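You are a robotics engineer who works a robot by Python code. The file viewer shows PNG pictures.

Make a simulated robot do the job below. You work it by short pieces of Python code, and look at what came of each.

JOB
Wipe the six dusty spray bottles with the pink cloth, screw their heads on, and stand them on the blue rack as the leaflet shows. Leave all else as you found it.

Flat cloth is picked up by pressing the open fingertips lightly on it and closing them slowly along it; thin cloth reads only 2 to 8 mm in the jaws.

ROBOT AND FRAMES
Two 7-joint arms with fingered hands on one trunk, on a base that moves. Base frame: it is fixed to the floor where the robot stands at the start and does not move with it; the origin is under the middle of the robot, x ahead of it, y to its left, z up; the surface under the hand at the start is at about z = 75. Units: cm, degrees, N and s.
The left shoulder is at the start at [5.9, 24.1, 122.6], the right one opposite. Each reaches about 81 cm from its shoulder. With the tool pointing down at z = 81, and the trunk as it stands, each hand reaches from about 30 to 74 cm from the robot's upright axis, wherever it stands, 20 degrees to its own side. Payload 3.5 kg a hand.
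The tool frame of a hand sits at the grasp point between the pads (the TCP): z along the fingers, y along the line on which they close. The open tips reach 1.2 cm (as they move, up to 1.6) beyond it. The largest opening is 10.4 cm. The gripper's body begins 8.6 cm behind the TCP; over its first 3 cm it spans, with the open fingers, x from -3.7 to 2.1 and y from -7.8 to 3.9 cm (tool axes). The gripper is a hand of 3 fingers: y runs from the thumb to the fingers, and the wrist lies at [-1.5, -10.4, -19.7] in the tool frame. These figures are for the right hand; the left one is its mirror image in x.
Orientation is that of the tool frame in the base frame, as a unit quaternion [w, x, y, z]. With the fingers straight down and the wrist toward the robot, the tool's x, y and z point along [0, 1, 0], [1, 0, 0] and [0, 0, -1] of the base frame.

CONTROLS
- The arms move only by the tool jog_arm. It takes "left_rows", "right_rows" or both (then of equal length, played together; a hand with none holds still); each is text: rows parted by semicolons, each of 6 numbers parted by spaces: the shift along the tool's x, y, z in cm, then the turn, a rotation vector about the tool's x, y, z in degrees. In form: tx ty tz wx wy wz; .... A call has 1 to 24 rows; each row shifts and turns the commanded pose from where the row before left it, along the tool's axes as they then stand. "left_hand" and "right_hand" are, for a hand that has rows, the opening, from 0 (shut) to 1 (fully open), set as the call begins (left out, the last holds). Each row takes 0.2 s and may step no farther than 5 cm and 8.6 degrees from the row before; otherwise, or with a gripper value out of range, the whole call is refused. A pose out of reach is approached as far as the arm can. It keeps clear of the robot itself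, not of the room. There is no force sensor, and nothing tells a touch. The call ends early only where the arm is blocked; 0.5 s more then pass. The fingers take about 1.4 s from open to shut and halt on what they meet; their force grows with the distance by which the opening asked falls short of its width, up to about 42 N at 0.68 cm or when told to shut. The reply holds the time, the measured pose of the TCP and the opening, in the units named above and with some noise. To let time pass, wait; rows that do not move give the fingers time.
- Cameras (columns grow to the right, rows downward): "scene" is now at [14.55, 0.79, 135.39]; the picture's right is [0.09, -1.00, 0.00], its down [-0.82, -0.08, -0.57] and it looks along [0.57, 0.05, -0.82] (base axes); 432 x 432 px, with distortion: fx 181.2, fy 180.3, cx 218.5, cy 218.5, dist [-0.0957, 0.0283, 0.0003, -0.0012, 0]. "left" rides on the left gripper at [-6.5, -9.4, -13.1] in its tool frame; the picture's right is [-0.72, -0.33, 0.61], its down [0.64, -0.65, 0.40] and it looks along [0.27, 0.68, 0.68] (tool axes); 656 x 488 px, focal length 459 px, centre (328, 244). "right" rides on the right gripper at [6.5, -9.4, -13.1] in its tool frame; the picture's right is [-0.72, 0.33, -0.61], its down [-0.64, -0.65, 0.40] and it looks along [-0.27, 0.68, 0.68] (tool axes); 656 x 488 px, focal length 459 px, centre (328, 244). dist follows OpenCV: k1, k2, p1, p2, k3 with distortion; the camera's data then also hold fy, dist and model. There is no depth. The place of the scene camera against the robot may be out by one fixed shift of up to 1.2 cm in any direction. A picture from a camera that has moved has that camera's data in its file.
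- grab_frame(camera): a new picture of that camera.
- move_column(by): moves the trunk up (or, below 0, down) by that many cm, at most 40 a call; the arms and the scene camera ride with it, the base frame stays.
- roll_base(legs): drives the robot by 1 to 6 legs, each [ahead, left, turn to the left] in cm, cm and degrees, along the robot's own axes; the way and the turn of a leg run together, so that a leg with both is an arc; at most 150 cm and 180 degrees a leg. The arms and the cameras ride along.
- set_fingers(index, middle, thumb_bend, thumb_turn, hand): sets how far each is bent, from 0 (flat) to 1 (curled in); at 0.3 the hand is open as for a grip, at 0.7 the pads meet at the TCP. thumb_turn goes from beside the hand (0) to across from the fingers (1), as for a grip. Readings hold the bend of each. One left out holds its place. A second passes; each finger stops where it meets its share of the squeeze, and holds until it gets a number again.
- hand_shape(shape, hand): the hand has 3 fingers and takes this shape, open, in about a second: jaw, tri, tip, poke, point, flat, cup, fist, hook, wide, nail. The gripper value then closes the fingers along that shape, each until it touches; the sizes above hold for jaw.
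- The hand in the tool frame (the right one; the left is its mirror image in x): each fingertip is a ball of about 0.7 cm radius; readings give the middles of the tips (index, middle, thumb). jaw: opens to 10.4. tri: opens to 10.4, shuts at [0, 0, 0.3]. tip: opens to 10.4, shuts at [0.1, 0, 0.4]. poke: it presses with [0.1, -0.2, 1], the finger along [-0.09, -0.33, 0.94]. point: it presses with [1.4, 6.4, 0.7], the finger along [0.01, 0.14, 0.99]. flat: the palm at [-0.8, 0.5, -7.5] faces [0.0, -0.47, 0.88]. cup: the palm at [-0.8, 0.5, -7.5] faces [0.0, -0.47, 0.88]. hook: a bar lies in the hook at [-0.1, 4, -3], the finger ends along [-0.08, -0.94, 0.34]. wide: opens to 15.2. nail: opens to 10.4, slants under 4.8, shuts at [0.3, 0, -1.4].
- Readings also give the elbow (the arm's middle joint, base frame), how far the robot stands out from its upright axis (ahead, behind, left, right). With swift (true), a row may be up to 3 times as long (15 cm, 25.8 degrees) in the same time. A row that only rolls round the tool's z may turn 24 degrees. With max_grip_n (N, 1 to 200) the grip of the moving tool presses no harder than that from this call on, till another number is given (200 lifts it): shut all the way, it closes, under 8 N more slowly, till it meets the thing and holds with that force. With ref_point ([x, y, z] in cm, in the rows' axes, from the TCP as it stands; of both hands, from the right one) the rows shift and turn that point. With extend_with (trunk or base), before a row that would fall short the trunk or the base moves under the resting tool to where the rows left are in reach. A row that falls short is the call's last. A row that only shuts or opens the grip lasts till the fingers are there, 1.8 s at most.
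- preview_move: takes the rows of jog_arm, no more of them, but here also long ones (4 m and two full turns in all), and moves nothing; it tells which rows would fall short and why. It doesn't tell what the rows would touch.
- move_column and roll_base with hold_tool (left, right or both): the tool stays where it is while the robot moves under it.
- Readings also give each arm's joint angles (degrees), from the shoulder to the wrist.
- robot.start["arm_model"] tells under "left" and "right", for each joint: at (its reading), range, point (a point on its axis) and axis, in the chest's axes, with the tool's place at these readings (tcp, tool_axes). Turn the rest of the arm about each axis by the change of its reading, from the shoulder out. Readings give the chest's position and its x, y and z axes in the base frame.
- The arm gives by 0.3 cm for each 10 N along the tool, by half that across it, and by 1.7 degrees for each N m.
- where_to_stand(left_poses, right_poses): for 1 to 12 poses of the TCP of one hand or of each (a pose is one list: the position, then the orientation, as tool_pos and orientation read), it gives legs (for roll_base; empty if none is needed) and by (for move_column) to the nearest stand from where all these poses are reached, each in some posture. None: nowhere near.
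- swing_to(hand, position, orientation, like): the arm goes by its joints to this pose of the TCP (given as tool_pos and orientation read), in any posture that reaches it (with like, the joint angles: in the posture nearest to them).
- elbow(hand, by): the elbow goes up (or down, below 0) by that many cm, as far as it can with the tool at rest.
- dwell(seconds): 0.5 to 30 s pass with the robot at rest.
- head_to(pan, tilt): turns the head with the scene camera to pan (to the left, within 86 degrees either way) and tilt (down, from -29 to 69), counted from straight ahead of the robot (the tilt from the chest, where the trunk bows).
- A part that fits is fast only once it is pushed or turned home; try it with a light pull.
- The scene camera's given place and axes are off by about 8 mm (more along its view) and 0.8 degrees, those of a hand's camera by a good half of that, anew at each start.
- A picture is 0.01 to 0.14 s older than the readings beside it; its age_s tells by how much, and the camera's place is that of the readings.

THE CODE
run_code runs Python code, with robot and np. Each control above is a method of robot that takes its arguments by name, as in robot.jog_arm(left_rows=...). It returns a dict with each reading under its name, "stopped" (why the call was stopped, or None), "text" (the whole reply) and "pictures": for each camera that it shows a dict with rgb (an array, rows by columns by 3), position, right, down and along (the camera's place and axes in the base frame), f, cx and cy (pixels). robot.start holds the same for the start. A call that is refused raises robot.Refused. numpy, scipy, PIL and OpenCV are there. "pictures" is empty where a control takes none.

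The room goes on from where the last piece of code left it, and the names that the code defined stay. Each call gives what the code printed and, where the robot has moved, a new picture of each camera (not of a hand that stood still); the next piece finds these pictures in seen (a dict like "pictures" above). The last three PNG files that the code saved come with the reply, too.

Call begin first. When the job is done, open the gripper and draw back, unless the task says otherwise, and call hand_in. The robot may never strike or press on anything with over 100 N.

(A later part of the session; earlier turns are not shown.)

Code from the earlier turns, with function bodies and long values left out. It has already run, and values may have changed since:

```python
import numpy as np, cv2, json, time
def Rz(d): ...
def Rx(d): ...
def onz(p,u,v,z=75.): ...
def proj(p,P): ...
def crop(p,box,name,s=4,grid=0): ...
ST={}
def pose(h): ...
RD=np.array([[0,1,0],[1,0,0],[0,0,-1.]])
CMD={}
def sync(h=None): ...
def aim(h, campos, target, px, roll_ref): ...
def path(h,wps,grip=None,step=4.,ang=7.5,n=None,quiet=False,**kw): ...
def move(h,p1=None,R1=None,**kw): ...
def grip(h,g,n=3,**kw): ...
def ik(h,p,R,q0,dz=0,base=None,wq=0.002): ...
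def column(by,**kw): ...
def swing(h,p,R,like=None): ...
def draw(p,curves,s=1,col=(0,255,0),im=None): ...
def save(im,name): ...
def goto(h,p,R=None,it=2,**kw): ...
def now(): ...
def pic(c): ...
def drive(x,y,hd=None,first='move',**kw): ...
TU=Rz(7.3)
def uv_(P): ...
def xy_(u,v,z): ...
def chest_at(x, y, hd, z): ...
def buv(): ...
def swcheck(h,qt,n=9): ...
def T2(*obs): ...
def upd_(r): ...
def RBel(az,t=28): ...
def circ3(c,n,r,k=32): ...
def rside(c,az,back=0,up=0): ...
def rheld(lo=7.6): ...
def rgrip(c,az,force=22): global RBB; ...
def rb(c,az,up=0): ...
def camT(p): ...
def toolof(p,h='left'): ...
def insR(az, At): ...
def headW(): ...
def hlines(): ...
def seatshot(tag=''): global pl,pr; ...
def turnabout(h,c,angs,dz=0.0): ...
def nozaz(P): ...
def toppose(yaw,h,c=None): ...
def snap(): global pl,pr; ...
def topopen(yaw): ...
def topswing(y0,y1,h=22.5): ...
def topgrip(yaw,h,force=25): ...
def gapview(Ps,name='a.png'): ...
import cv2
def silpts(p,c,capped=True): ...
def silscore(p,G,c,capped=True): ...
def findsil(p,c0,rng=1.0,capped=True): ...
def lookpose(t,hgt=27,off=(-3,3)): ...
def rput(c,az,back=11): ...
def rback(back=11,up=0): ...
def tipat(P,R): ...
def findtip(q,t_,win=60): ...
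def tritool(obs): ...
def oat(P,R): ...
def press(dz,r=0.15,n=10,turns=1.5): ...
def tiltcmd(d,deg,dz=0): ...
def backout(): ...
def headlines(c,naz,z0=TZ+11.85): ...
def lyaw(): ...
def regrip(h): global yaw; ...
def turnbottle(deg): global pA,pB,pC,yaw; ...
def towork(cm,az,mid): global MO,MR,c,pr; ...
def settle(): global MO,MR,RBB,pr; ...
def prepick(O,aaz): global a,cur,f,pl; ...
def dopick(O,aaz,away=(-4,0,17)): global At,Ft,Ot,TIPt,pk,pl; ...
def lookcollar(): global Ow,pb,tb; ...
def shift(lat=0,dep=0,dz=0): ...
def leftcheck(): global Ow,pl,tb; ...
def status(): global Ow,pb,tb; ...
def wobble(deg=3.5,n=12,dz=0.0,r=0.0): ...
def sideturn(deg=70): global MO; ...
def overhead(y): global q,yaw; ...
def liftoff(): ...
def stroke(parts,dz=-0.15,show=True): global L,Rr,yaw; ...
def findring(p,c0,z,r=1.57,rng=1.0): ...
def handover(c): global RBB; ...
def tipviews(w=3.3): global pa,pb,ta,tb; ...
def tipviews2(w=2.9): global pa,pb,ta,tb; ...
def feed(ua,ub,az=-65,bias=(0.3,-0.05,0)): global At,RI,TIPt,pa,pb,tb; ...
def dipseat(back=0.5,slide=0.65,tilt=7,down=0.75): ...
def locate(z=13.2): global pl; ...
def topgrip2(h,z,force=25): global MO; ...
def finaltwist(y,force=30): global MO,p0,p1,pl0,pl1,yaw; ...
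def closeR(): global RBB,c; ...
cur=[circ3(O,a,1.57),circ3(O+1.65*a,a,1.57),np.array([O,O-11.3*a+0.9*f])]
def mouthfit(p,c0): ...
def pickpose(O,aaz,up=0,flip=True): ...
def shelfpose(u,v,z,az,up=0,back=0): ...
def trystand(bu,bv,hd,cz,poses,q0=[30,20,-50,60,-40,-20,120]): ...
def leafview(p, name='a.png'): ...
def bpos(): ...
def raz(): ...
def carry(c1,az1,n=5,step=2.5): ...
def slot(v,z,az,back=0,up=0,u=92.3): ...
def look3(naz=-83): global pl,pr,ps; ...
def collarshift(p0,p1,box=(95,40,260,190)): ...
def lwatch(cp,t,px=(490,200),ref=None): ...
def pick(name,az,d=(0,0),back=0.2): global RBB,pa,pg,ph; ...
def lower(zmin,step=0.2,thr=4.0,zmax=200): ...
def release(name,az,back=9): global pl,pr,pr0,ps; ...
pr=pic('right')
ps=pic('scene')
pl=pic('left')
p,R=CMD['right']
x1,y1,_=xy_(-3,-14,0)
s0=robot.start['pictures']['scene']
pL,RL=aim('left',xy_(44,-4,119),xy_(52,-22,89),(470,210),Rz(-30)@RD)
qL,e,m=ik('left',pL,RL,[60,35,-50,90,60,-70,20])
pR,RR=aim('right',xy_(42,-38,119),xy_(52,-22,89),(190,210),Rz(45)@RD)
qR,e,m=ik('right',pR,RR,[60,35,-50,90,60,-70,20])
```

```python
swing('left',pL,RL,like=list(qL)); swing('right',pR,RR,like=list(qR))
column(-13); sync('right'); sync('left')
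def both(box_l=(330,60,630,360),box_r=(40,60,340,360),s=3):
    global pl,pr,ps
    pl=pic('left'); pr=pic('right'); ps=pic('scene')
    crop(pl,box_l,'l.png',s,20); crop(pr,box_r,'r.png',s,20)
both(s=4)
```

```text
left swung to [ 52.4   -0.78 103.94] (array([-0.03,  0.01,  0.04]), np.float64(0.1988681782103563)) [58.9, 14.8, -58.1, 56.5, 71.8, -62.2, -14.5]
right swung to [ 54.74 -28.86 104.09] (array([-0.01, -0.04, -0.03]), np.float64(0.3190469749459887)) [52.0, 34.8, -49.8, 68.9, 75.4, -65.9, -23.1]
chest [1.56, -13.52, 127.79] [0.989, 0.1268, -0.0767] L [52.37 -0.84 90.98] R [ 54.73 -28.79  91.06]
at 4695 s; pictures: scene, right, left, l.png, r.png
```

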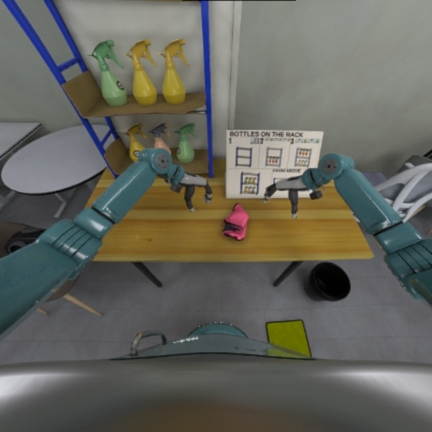

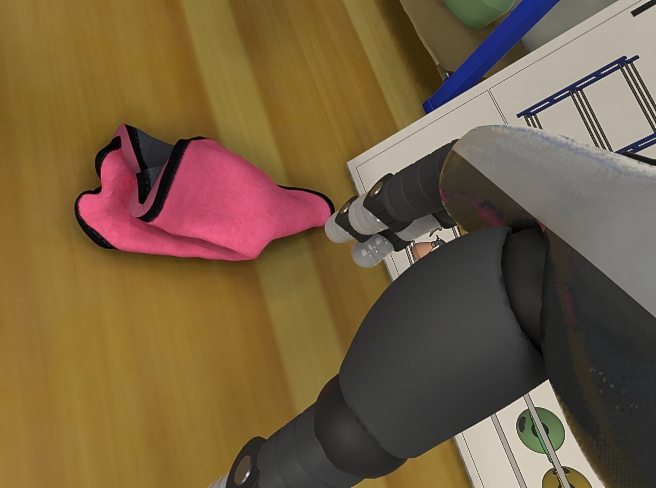

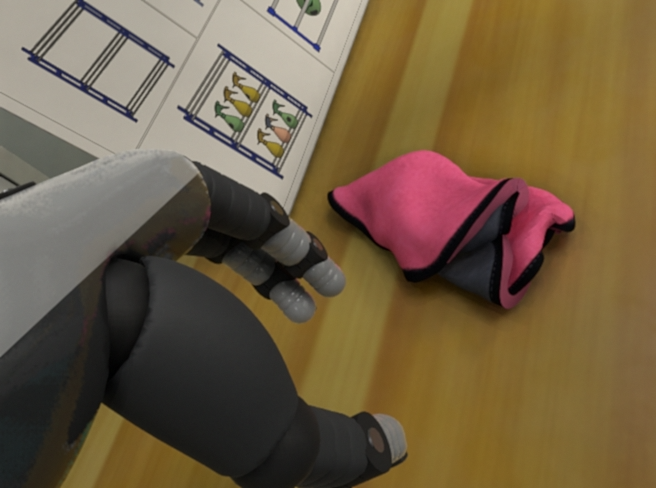

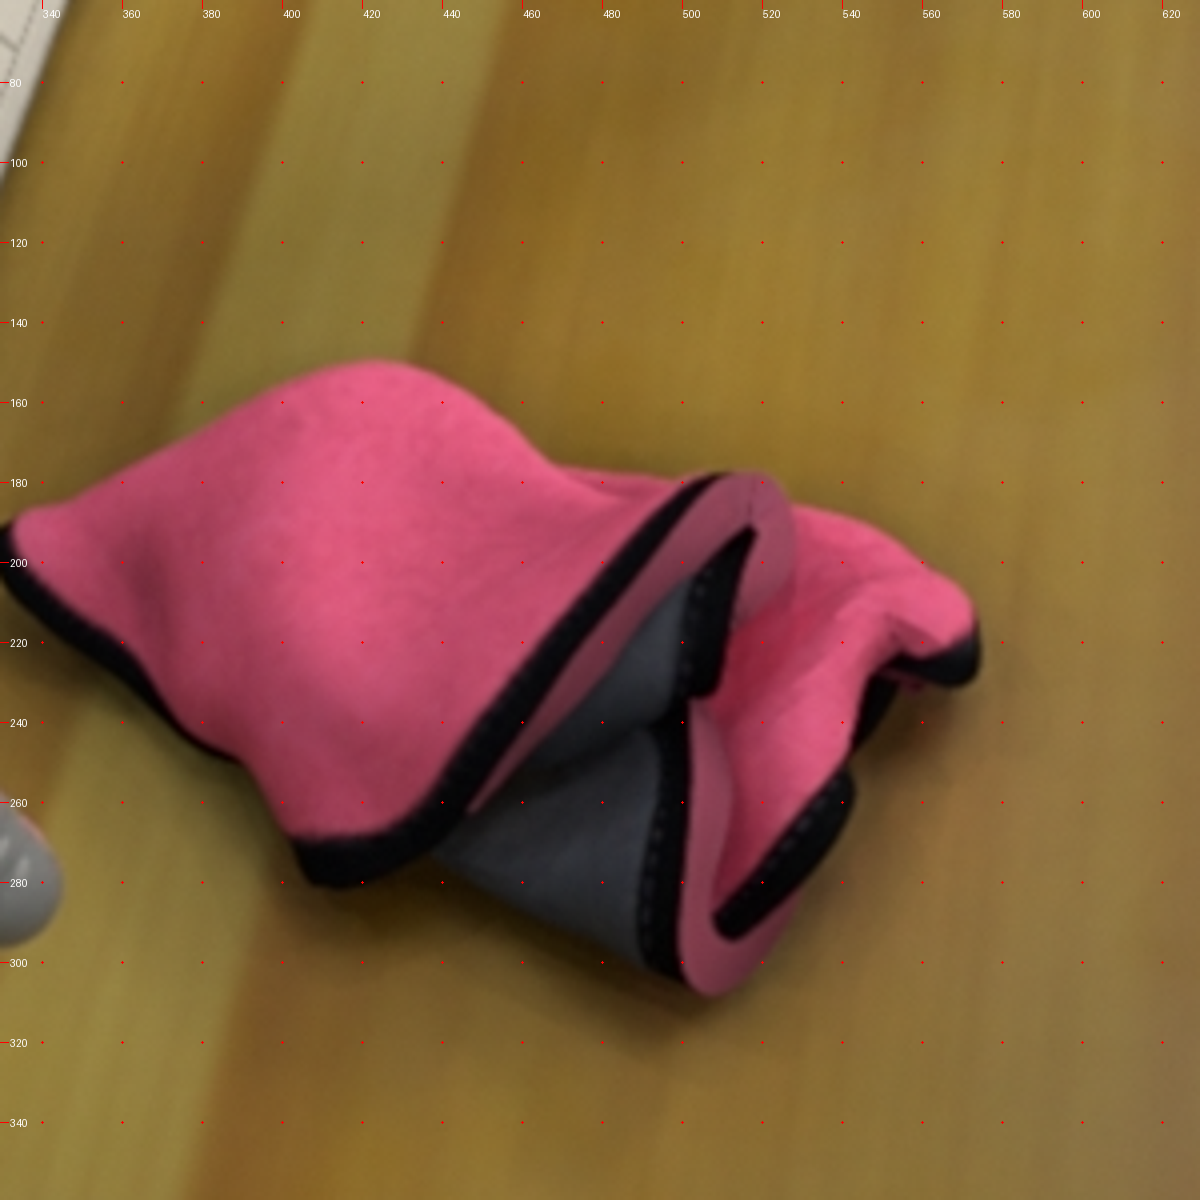

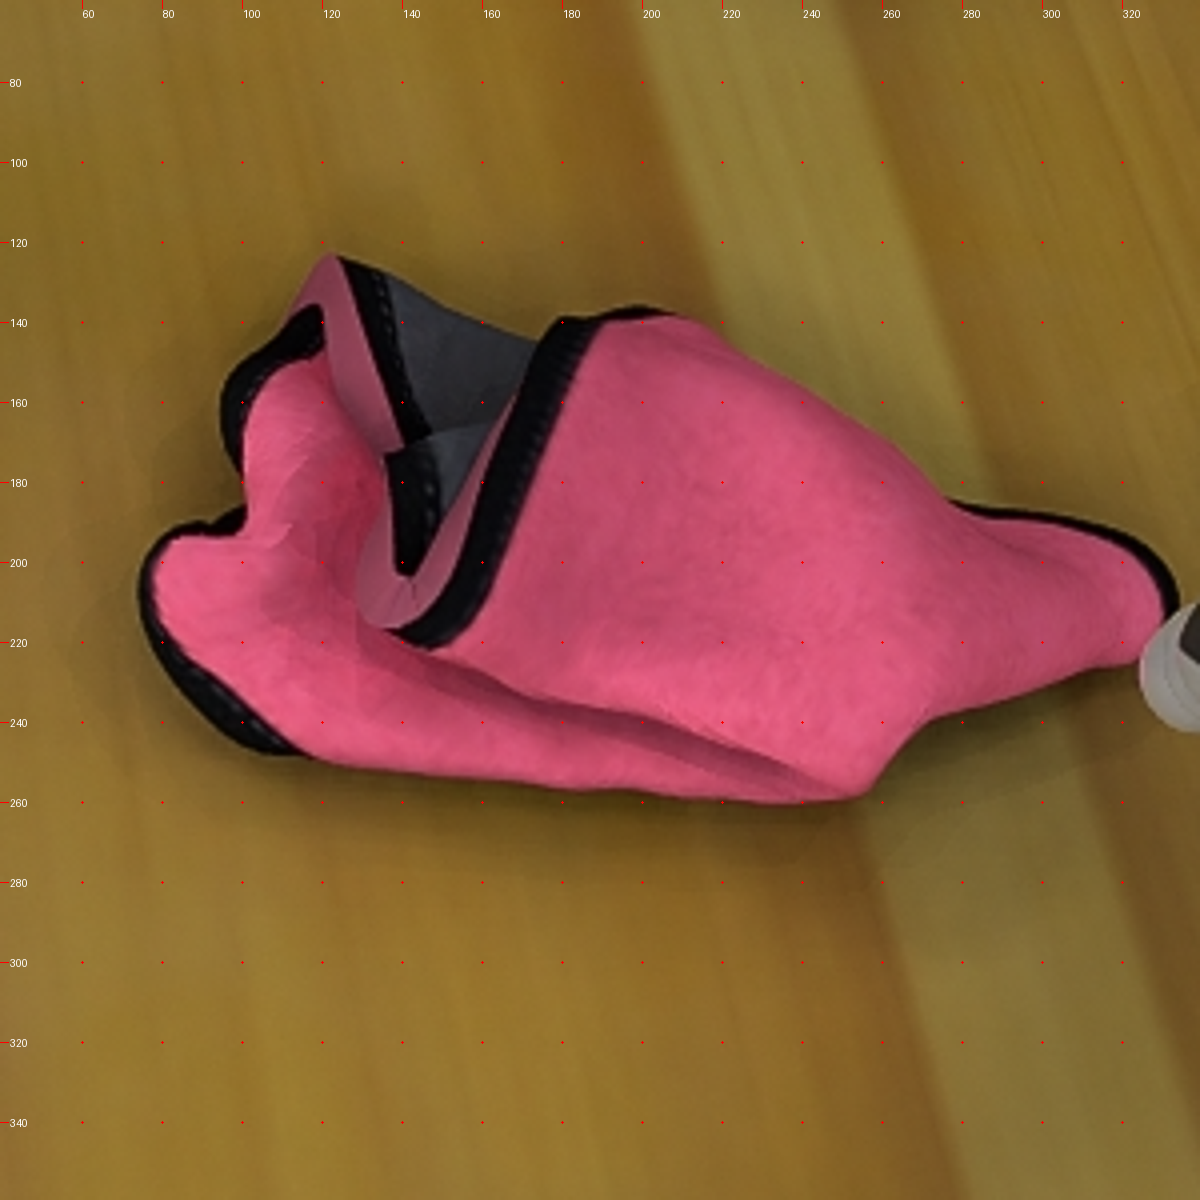

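```python
for n,a,b in [('A',(412,278),(190,138)),('Bf',(331,197),(330,200)),('P2',(520,182),(135,210)),('P4',(506,305),(121,126)),('C',(540,256),(98,160)),('D',(571,225),(78,205)),('hump',(422,152),(250,256))]:
    r=T2((pl,*a),(pr,*b)); print(n,uv_(r[0]),r[1])
for z in (76,78):
    print(z,uv_(onz(pl,372,240,z)),uv_(onz(pl,392,250,z)),uv_(onz(pl,355,217,z)))
def tv(p,z=76.5,box=(34,70,-42,2),s=22):
    U,V=np.meshgrid(np.arange(box[1],box[0],-1/s),np.arange(box[3],box[2],-1/s),indexing='ij')
    P=np.stack([U,V,np.full_like(U,z)],-1).reshape(-1,3)@TU.T
    q=proj(p,P).reshape(*U.shape,2).astype(np.float32)
    im=cv2.remap(p['rgb'],q[...,0],q[...,1],cv2.INTER_LINEAR)
    for u in range(int(np.ceil(box[0]/4))*4,box[1],4):
        y=int((box[1]-u)*s); cv2.putText(im,str(u),(2,y+4),0,0.45,(255,255,255),1)
        for v in range(int(np.ceil(box[2]/4))*4,box[3],4): cv2.circle(im,(int((box[3]-v)*s),y),1,(0,255,255),-1)
    for v in range(int(np.ceil(box[2]/4))*4,box[3],4): cv2.putText(im,str(v),(int((box[3]-v)*s)-12,14),0,0.45,(255,255,255),1)
    return im
save(np.hstack([tv(pl),tv(pr)]),'a.png')
```

```text
A [ 54.31 -16.36  76.92] [[9.1, 2.4], [8.5, -1.5]]
Bf [ 63.74 -22.72  77.32] [[-1.5, -0.7], [-1.7, 0.5]]
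P2 [ 48.5  -23.52  78.83] [[2.6, 0.4], [2.8, -0.3]]
P4 [ 48.73 -15.55  76.75] [[-2.9, -0.8], [-2.7, 0.0]]
C [ 46.94 -18.9   77.41] [[-0.0, -0.0], [-0.1, -0.0]]
D [ 45.46 -21.77  76.61] [[-0.3, -0.1], [-0.3, -0.0]]
hump [ 56.02 -26.91  77.63] [[6.0, 1.6], [6.7, -1.7]]
76 [ 59.35 -19.63  76.  ] [ 57.46 -18.93  76.  ] [ 61.49 -21.63  76.  ]
78 [ 58.36 -18.64  78.  ] [ 56.59 -17.98  78.  ] [ 60.35 -20.5   78.  ]
at 4695 s; pictures: a.png
```

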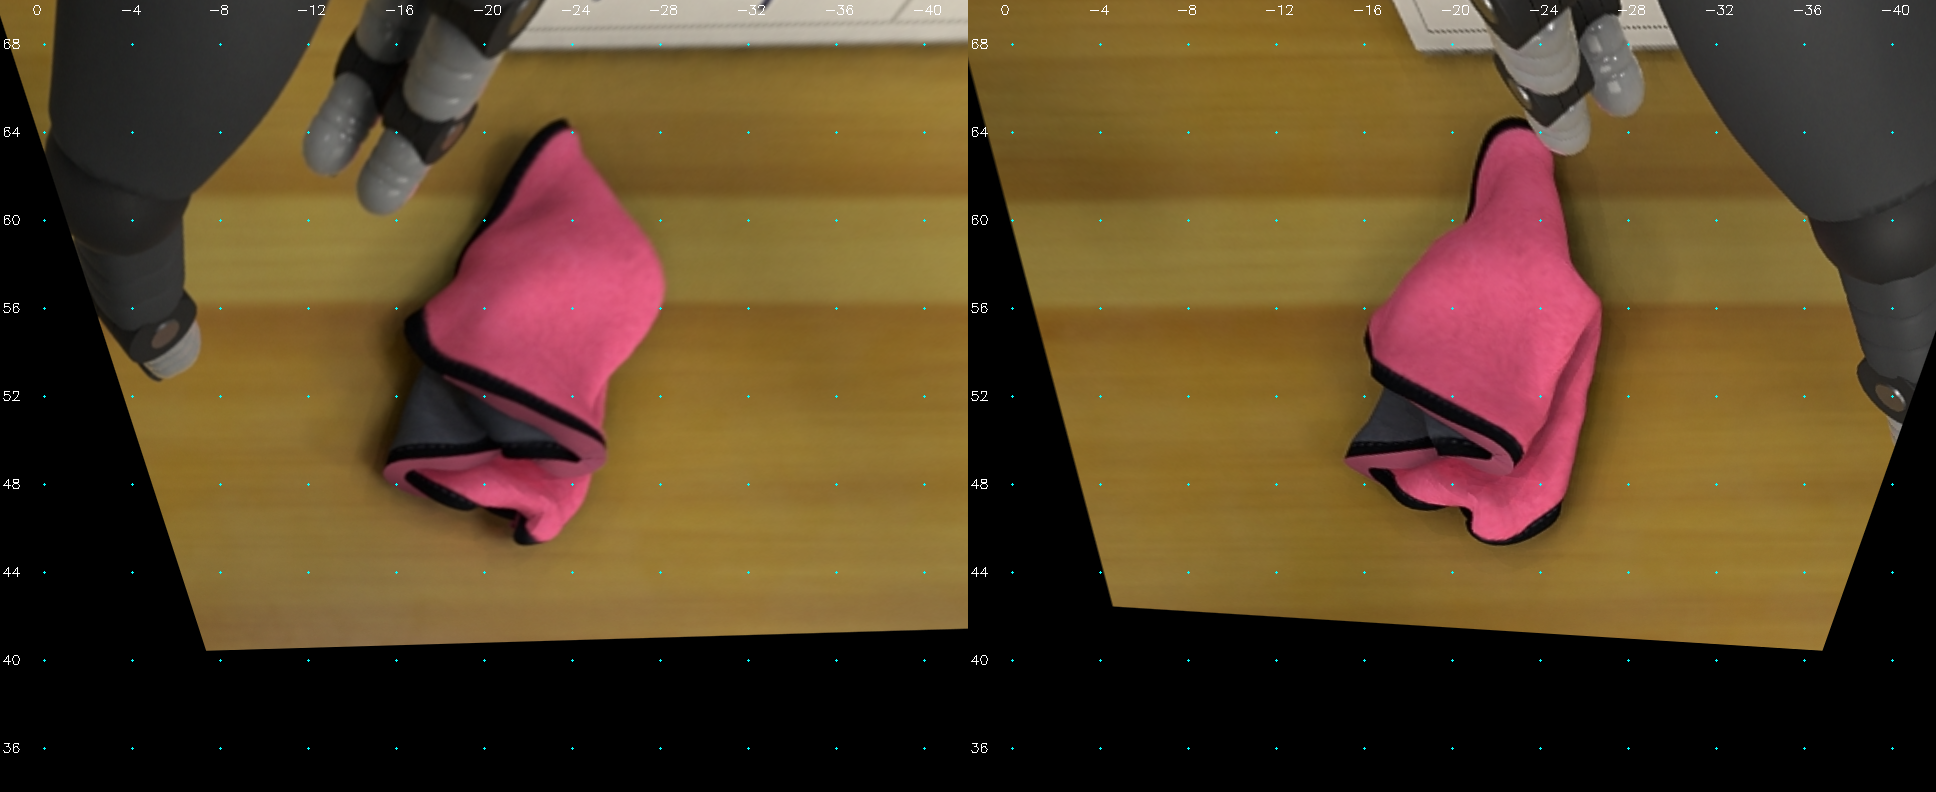

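```python
for px in [(252,197),(347,200),(252,123),(357,126)]: print(px,uv_(onz(s0,*px,75.1)))
crop(s0,(230,110,380,220),'a.png',8,10)
for st in [(12,-18,7.3,120),(12,-18,-10,122),(10,-16,-20,122)]:
    x,y,_=xy_(st[0],st[1],0); base=chest_at(x,y,st[2],st[3]); print(st)
    q=np.array([76,21,-82,80,103,-66,-62.])
    for P,yw in [((58,-19.5,84),-124),((58,-19.5,76.5),-124),((54,-16,104),-124),((52,-16,104),-90),((50,-16,104),-45),((48,-18,104),0),((42,-18,78),0)]:
        q,e,m=ik('left',xy_(*P),Rz(7.3+yw)@RD,q,base=base); print('   ',P,yw,q.round(0),round(e,2),round(m))
```

```text
(252, 197) [ 67.72 -17.76  75.1 ]
(347, 200) [ 64.97 -61.97  75.1 ]
(252, 123) [134.61 -27.75  75.1 ]
(357, 126) [ 133.34 -103.19   75.1 ]
(12, -18, 7.3, 120)
    (58, -19.5, 84) -124 [ 71.  10. -75.  66.  98. -77. -77.] 0.0 33
    (58, -19.5, 76.5) -124 [ 63.   5. -73.  52.  93. -74. -88.] 0.0 28
    (54, -16, 104) -124 [ 90.  23. -71.  92. 113. -85. -55.] 0.0 30
    (52, -16, 104) -90 [ 91.  34. -74. 114.  97. -67. -11.] 0.0 30
    (50, -16, 104) -45 [100.  33. -83. 133.  66. -74.  58.] 0.0 11
    (48, -18, 104) 0 [ 124.   10. -100.  131.   74.  -89.  122.] 0.0 13
    (42, -18, 78) 0 [  42.   15.  -94.  120.   -4. -106.   93.] 0.0 9
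(12, -18, -10, 122)
    (58, -19.5, 84) -124 [ 60.  37. -69.  87.  96. -70. -69.] 0.0 45
    (58, -19.5, 76.5) -124 [ 52.  31. -65.  75.  91. -68. -78.] 0.0 47
    (54, -16, 104) -124 [ 80.  50. -65. 111. 111. -80. -47.] 0.0 33
    (52, -16, 104) -90 [ 81.  59. -67. 130.  92. -65.  -4.] 0.0 14
    (50, -16, 104) -45 [ 94.  56. -82. 144.  61. -79.  67.] 3.14 0
    (48, -18, 104) 0 [ 124.   24. -107.  144.   74.  -94.  137.] 0.38 0
    (42, -18, 78) 0 [  21.   26.  -78.  126.  -18. -106.   91.] 0.0 9
(10, -16, -20, 122)
    (58, -19.5, 84) -124 [ 56.  47. -65.  91.  97. -66. -67.] 0.0 49
    (58, -19.5, 76.5) -124 [ 46.  40. -59.  80.  92. -65. -76.] 0.0 50
    (54, -16, 104) -124 [ 74.  61. -58. 115. 111. -79. -45.] 0.0 29
    (52, -16, 104) -90 [ 73.  71. -59. 134.  92. -64.  -2.] 0.0 10
    (50, -16, 104) -45 [ 89.  67. -76. 144.  61. -82.  68.] 5.45 0
    (48, -18, 104) 0 [ 124.   32. -109.  144.   75.  -97.  140.] 2.11 0
    (42, -18, 78) 0 [  20.   30.  -74.  127.  -17. -109.   97.] 0.0 6
at 4695 s; pictures: a.png
```

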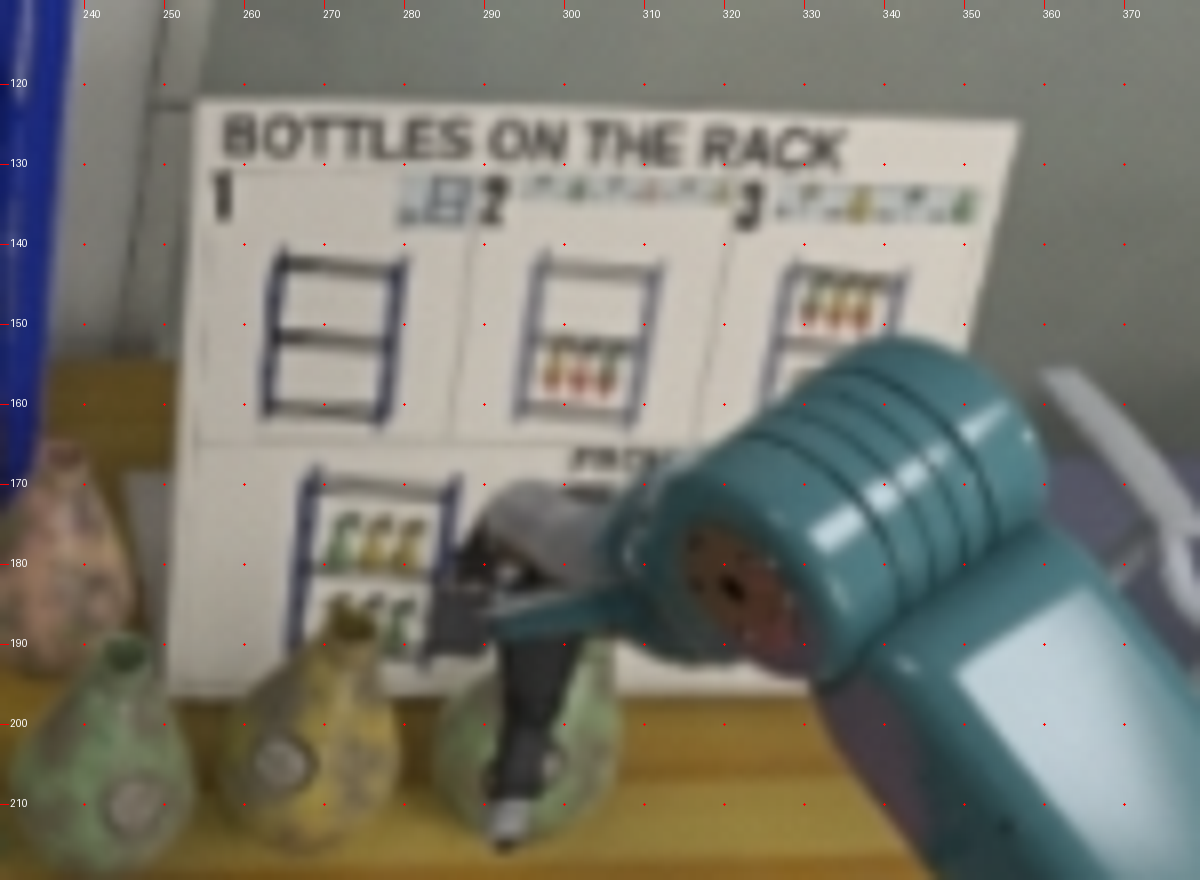

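```python
p,R=CMD['right']; move('right',p+xy_(-2,-4,0),R,step=3,quiet=True)
x,y,_=xy_(11.5,-17.5,0); drive(x,y,7.3,hold_tool='both'); sync('right'); sync('left')
upd_(robot.move_column(by=-6,hold_tool='both')); sync('right'); sync('left'); print(ST['chest position'],buv(),ST['left_joint angles'],ST['right_joint angles'])
RLc=Rz(7.3-124)@RD
q,e,m=ik('left',xy_(55,-15,90),RLc,[71,10,-75,66,98,-77,-77]); print(q); swcheck('left',q)
```

```text
base [13.46, -15.97, 7.6] L [52.3  -0.85 90.84] R [ 53.03 -33.26  91.05]
[17.67, -15.26, 121.64] [ 11.32 -17.55] [35.9, 31.9, -35.5, 118.9, 56.3, -85.9, 10.5] [22.5, 58.0, -24.1, 128.1, 68.9, -73.1, 4.2]
[ 71.51  20.14 -73.44  80.28 100.02 -79.14 -70.5 ]
0.0 [40. 10. 91.] | 0.12 [40.  8. 90.] | 0.25 [40.  7. 90.] | 0.38 [40.  6. 90.] | 0.5 [40.  5. 90.] | 0.62 [41.  4. 90.] | 0.75 [42.  3. 90.] | 0.88 [42.  3. 90.] | 1.0 [44.  2. 90.] |
at 4704 s; pictures: scene, right
```

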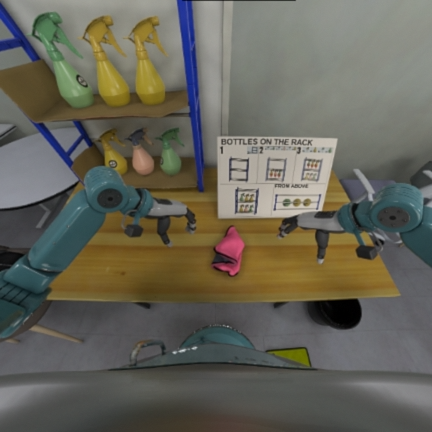

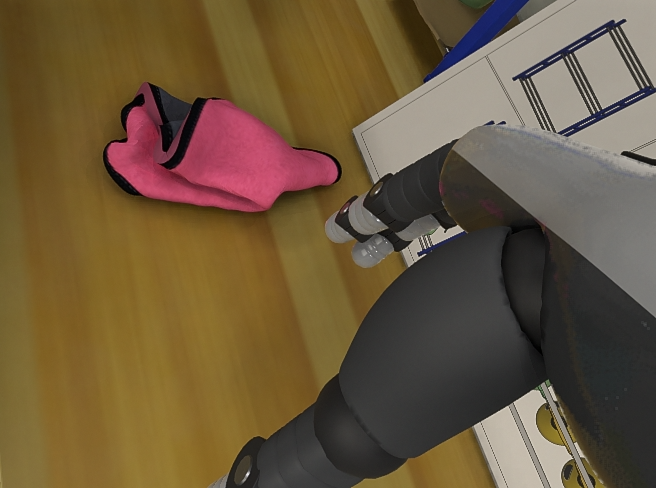

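```python
swing('left',xy_(55,-15,90),RLc,like=list(q))
RLc=Rz(7.3-124)@RD@Rx(-20)
grip('left',0.45,n=3); sync('left')
move('left',xy_(59.5,-16.8,82),RLc,step=2,quiet=True); print(ST['left_joint angles'])
def tipsw(h):
    tp,tR=pose(h); return [tp+tR@np.array(t) for t in ST[h+'_fingertips']]
print([uv_(w) for w in tipsw('left')])
pl=pic('left'); pr=pic('right')
cur=[np.array([w,[w[0],w[1],75.1]]) for w in tipsw('left')]
save(np.hstack([np.array(draw(pl,cur,2))[200:976,400:1312],np.array(draw(pr,cur,2))[0:776,0:900]]),'a.png')
```

```text
left swung to [56.32 -8.02 90.02] (array([-0.14, -0.13,  0.02]), np.float64(0.11508318054620487)) [69.8, 20.0, -70.9, 81.2, 97.9, -80.6, -69.8]
left gap 4.52 tips [[-0.6, 2.99, 0.42], [1.08, 2.99, 0.39], [0.03, -2.93, 0.28]] bend [0.52, 0.52, 0.52, 1.0]
Traceback (most recent call last):
  File "code557", line 4, in <module>
    move('left',xy_(59.5,-16.8,82),RLc,step=2,quiet=True); print(ST['left_joint angles'])
    ~~~~^^^^^^^^^^^^^^^^^^^^^^^^^^^^^^^^^^^^^^^^^^^^^^^^^
Short: chunk 0: left hand would fall short: row 5 (row 5: the arm is stretched; short by 0.4 cm and 1.0 degrees; the last pose is in reach with the trunk moved by -10.0 cm; with extend_with the robot looks for a place from which the rows are in reach)
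left fingertips at the last pose, as now bent (base frame): [[59.4, -11.4, 82.6], [60.9, -12.1, 82.6], [62.5, -6.5, 80.6]]
at 4708 s; pictures: scene, left
```

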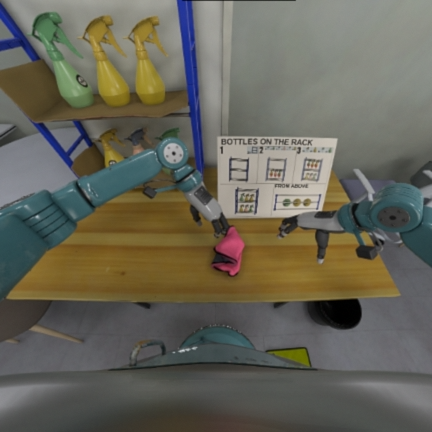

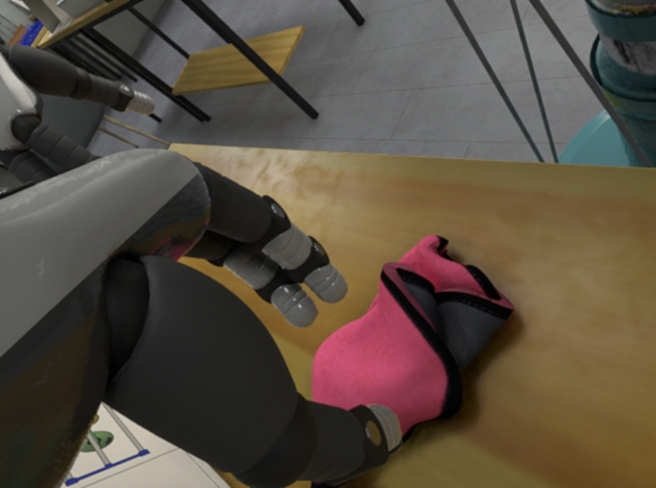

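```python
upd_(robot.move_column(by=-5,hold_tool='both')); sync('right'); sync('left'); print(ST['chest position'],ST['right_joint angles'])
RLc=Rz(7.3-118)@RD@Rx(-14)
move('left',xy_(59.5,-16.8,82),RLc,step=2,quiet=True); print(ST['left_joint angles'])
def tipsw(h):
    tp,tR=pose(h); return [tp+tR@np.array(t) for t in ST[h+'_fingertips']]
print([uv_(w) for w in tipsw('left')])
pl=pic('left'); pr=pic('right')
cur=[np.array([w,[w[0],w[1],75.1]]) for w in tipsw('left')]
save(np.hstack([np.array(draw(pl,cur,2))[200:976,400:1312],np.array(draw(pr,cur,2))[0:776,0:900]]),'a.png')
```

```text
[19.25, -15.12, 116.59] [28.5, 61.1, -19.5, 134.2, 75.3, -78.5, 9.6]
[66.6, 14.3, -63.6, 60.6, 105.2, -80.1, -84.1]
[array([ 57.53, -19.11,  82.43]), array([ 59.02, -19.89,  82.45]), array([ 60.89, -14.11,  81.11])]
at 4712 s; pictures: scene, left, a.png
```

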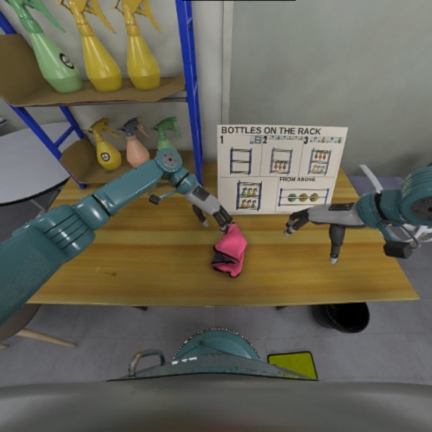

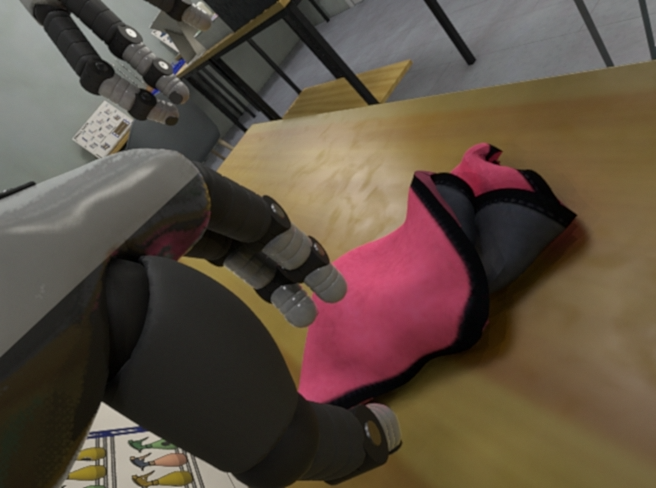

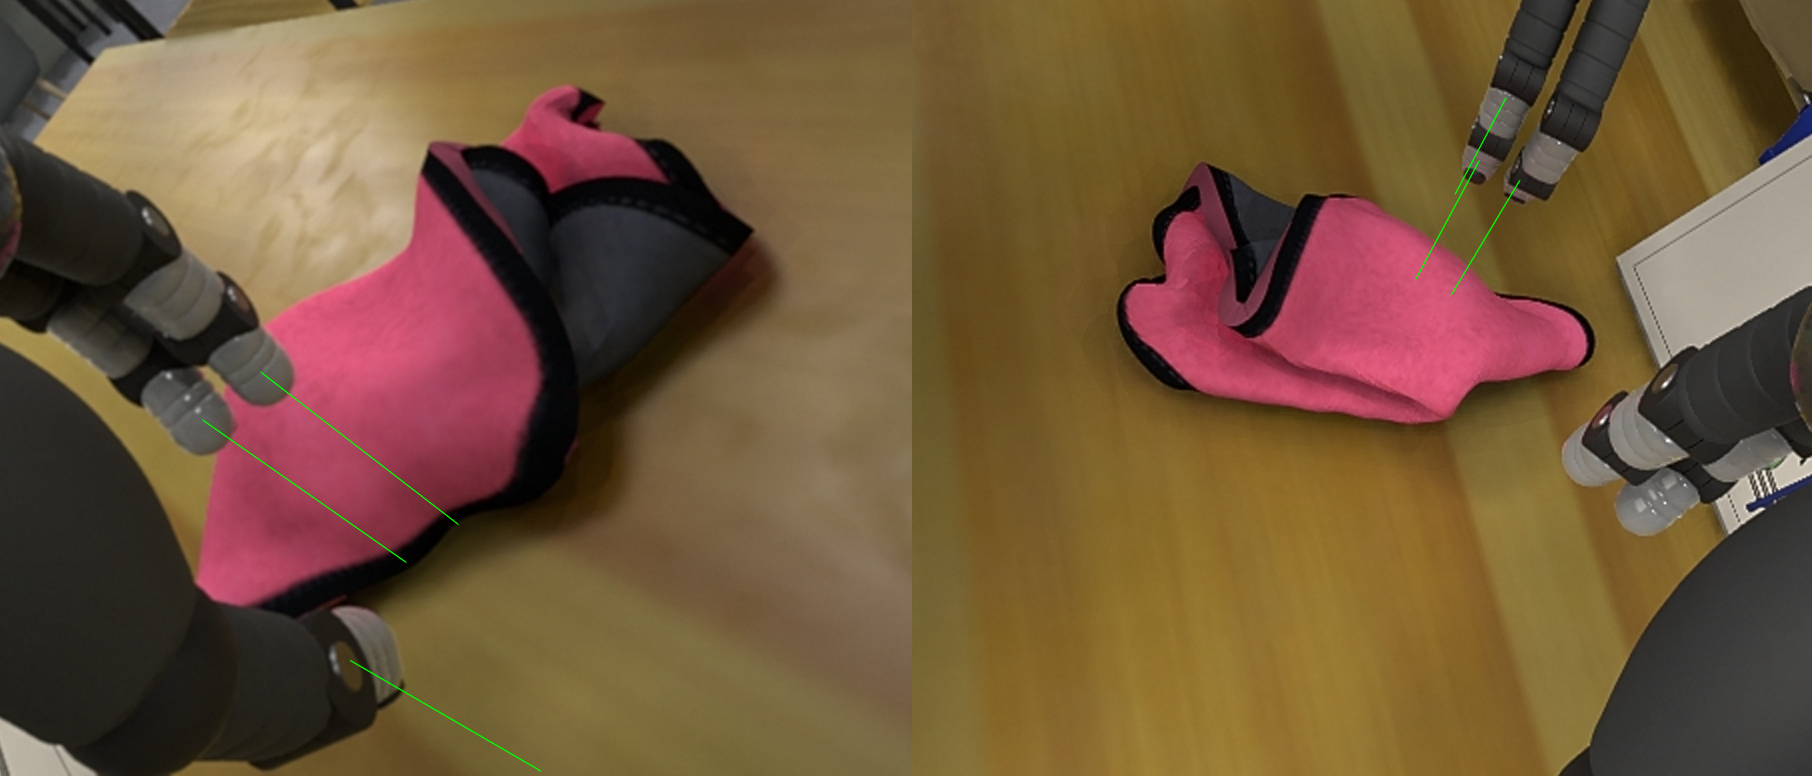

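```python
print(now())
grip('left',0.32,n=2); sync('left')
move('left',xy_(58.5,-19.7,80.5),RLc,step=1.5,quiet=True); sync('left')
goto('left',xy_(58.4,-19.9,76.8),RLc,it=0,step=1); print([uv_(w) for w in tipsw('left')])
pa=pic('left')
grip('left',0.0,n=4,max_grip_n=12); pg=pic('left')
p,R=CMD['left']; move('left',p+xy_(-2,1,7),R,step=2,quiet=True)
pl=pic('left'); pr=pic('right'); save(np.vstack([np.hstack([pa['rgb'],pg['rgb']]),np.hstack([pl['rgb'],pr['rgb']])]),'a.png'); print(now(),ST['left_finger_gap'])
```

```text
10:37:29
left gap 3.08 tips [[-0.63, 2.31, 0.42], [1.19, 2.31, 0.38], [0.01, -2.42, 0.3]] bend [0.58, 0.57, 0.58, 1.0]
left goto [ 60.27 -12.22  76.95] err [-0.19  0.1   0.15] 0.2 q [62.5, 8.2, -64.6, 53.4, 101.8, -75.7, -88.9]
[array([ 56.58, -21.56,  77.1 ]), array([ 58.15, -22.46,  77.14]), array([ 59.33, -17.82,  76.05])]
left gap 0.0 tips [[-0.6, 0.74, 0.52], [1.06, 0.42, 0.53], [0.03, -1.13, 0.35]] bend [0.68, 0.71, 0.69, 1.0]
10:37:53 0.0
at 4720 s; pictures: scene, left, a.png
```

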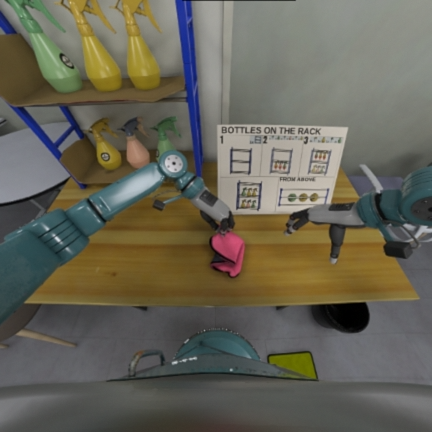

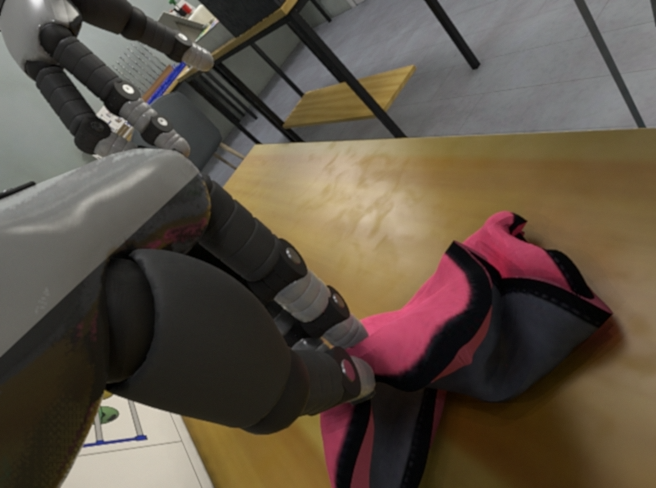

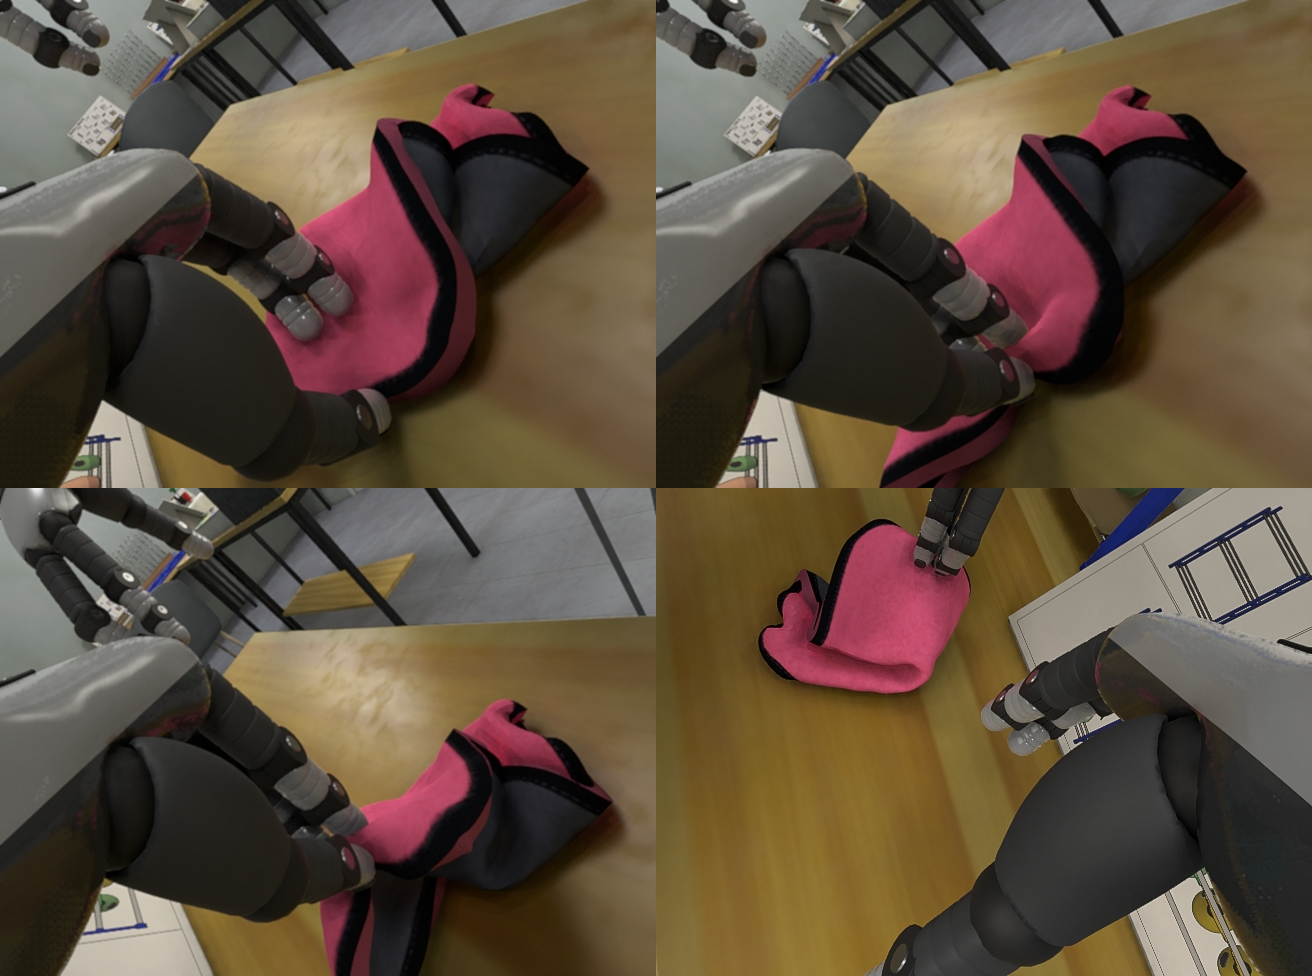

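```python
w=[(xy_(53,-17.5,92),Rz(7.3-115)@RD@Rx(-8)),(xy_(52,-17,100),Rz(7.3-105)@RD),(xy_(52,-17,104),Rz(7.3-90)@RD)]
path('left',w,step=3,quiet=True); print(ST['left_joint angles'],ST['left_fingertips'])
pr=pic('right'); ps=pic('scene'); crop(ps,(170,150,290,290),'a.png',7,10); print(now())
```

```text
[88.7, 27.5, -62.7, 111.9, 93.9, -77.1, -7.3] [[-0.61, 0.38, 0.45], [1.18, 0.24, 0.53], [0.1, -0.92, 0.34]]
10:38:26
at 4723 s; pictures: scene, left, a.png
```

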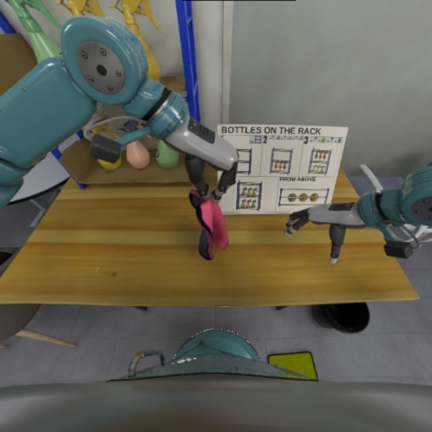

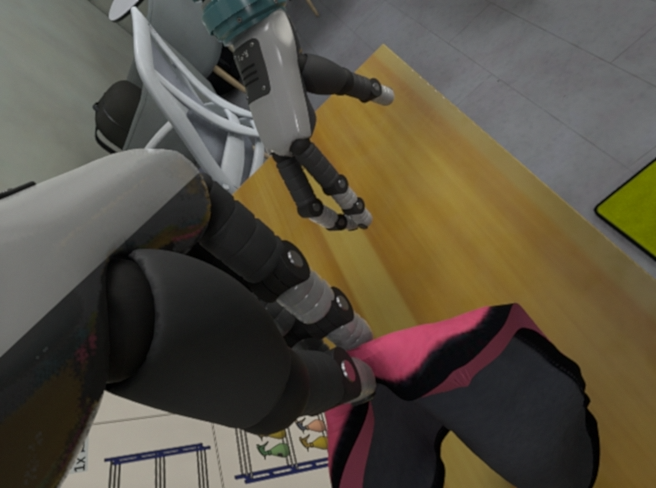

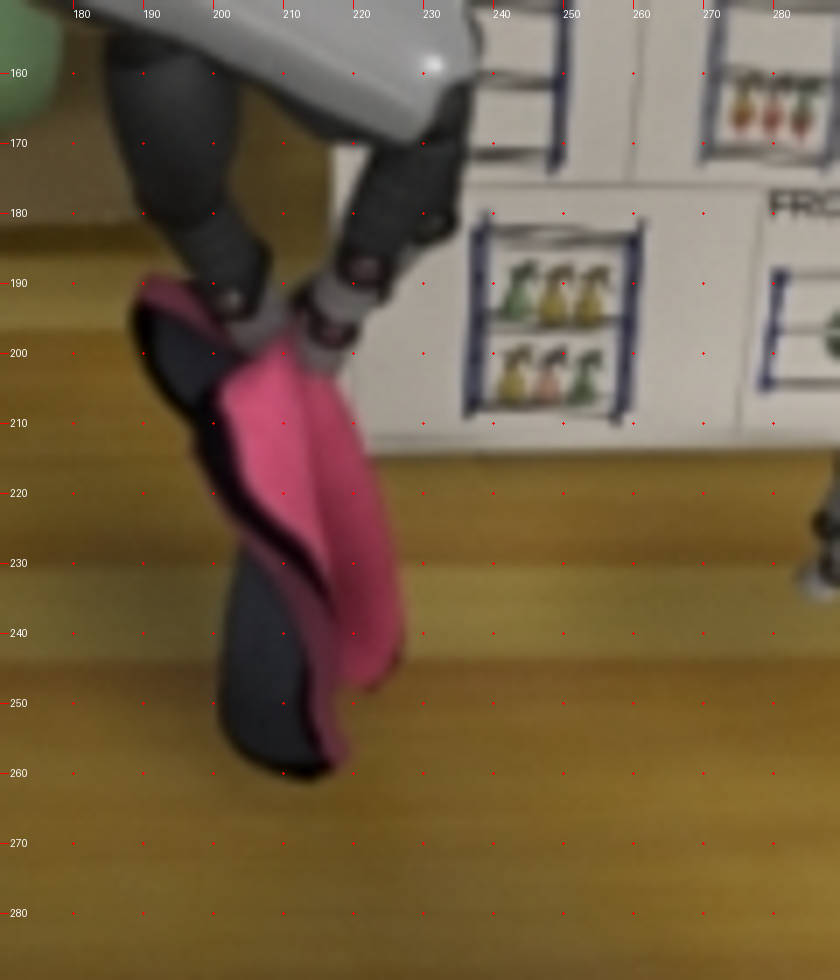

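```python
x,y,_=xy_(1,-17,0); drive(x,y,7.3,hold_tool='both'); sync('right'); sync('left')
qr=np.array(ST['right_joint angles'])
for cp in [(36,-48,102),(40,-52,100)]:
  for yw in (60,90,120):
    p,R=aim('right',xy_(*cp),xy_(52,-17,90),(190,200),Rz(yw)@RD@Rx(-30))
    q,e,m=ik('right',p,R,qr); print(cp,yw,uv_(p),R[:,2].round(2),q.round(0),round(e,2),round(m))
print(now())
```

```text
base [2.99, -16.63, 6.9] L [ 53.8  -10.17 103.87] R [ 53.17 -33.17  91.09]
(36, -48, 102) 60 [ 48.65 -37.86  95.73] [ 0.16  0.52 -0.84] [ 21.  48.  -4. 113.  99. -60. -41.] 0.0 31
(36, -48, 102) 90 [ 48.91 -37.54  96.89] [ 0.26  0.48 -0.83] [ 23.  49.  -5. 116.  99. -58. -48.] 0.0 28
(36, -48, 102) 120 [ 48.97 -37.09  98.14] [ 0.38  0.45 -0.81] [ 24.  51.  -5. 119.  98. -57. -55.] 0.0 25
(40, -52, 100) 60 [ 51.09 -39.81  94.48] [ 0.07  0.6  -0.8 ] [ 30.  42.  -5.  95. 108. -73. -55.] 0.0 42
(40, -52, 100) 90 [ 51.32 -39.58  95.55] [ 0.17  0.58 -0.8 ] [ 30.  42.  -4.  98. 108. -72. -62.] 0.0 43
(40, -52, 100) 120 [ 51.36 -39.27  96.68] [ 0.27  0.56 -0.78] [ 30.  43.  -4. 101. 108. -71. -69.] 0.0 43
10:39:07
at 4730 s; pictures: scene
```

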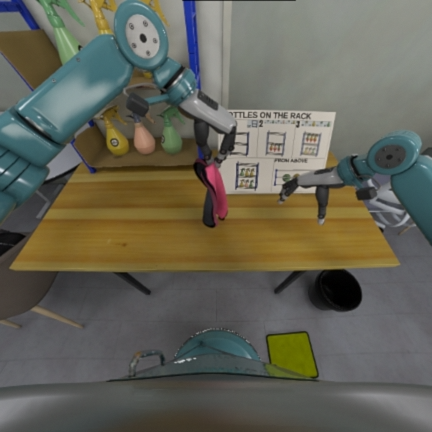

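```python
pW,RW_=aim('right',xy_(38,-52,100),xy_(52,-17,90),(190,200),Rz(90)@RD@Rx(-30))
move('right',pW,RW_,step=3,quiet=True)
pr=pic('right'); crop(pr,(20,20,380,400),'a.png',3,20); print(now())
```

```text
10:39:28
at 4731 s; pictures: scene, right, a.png
```

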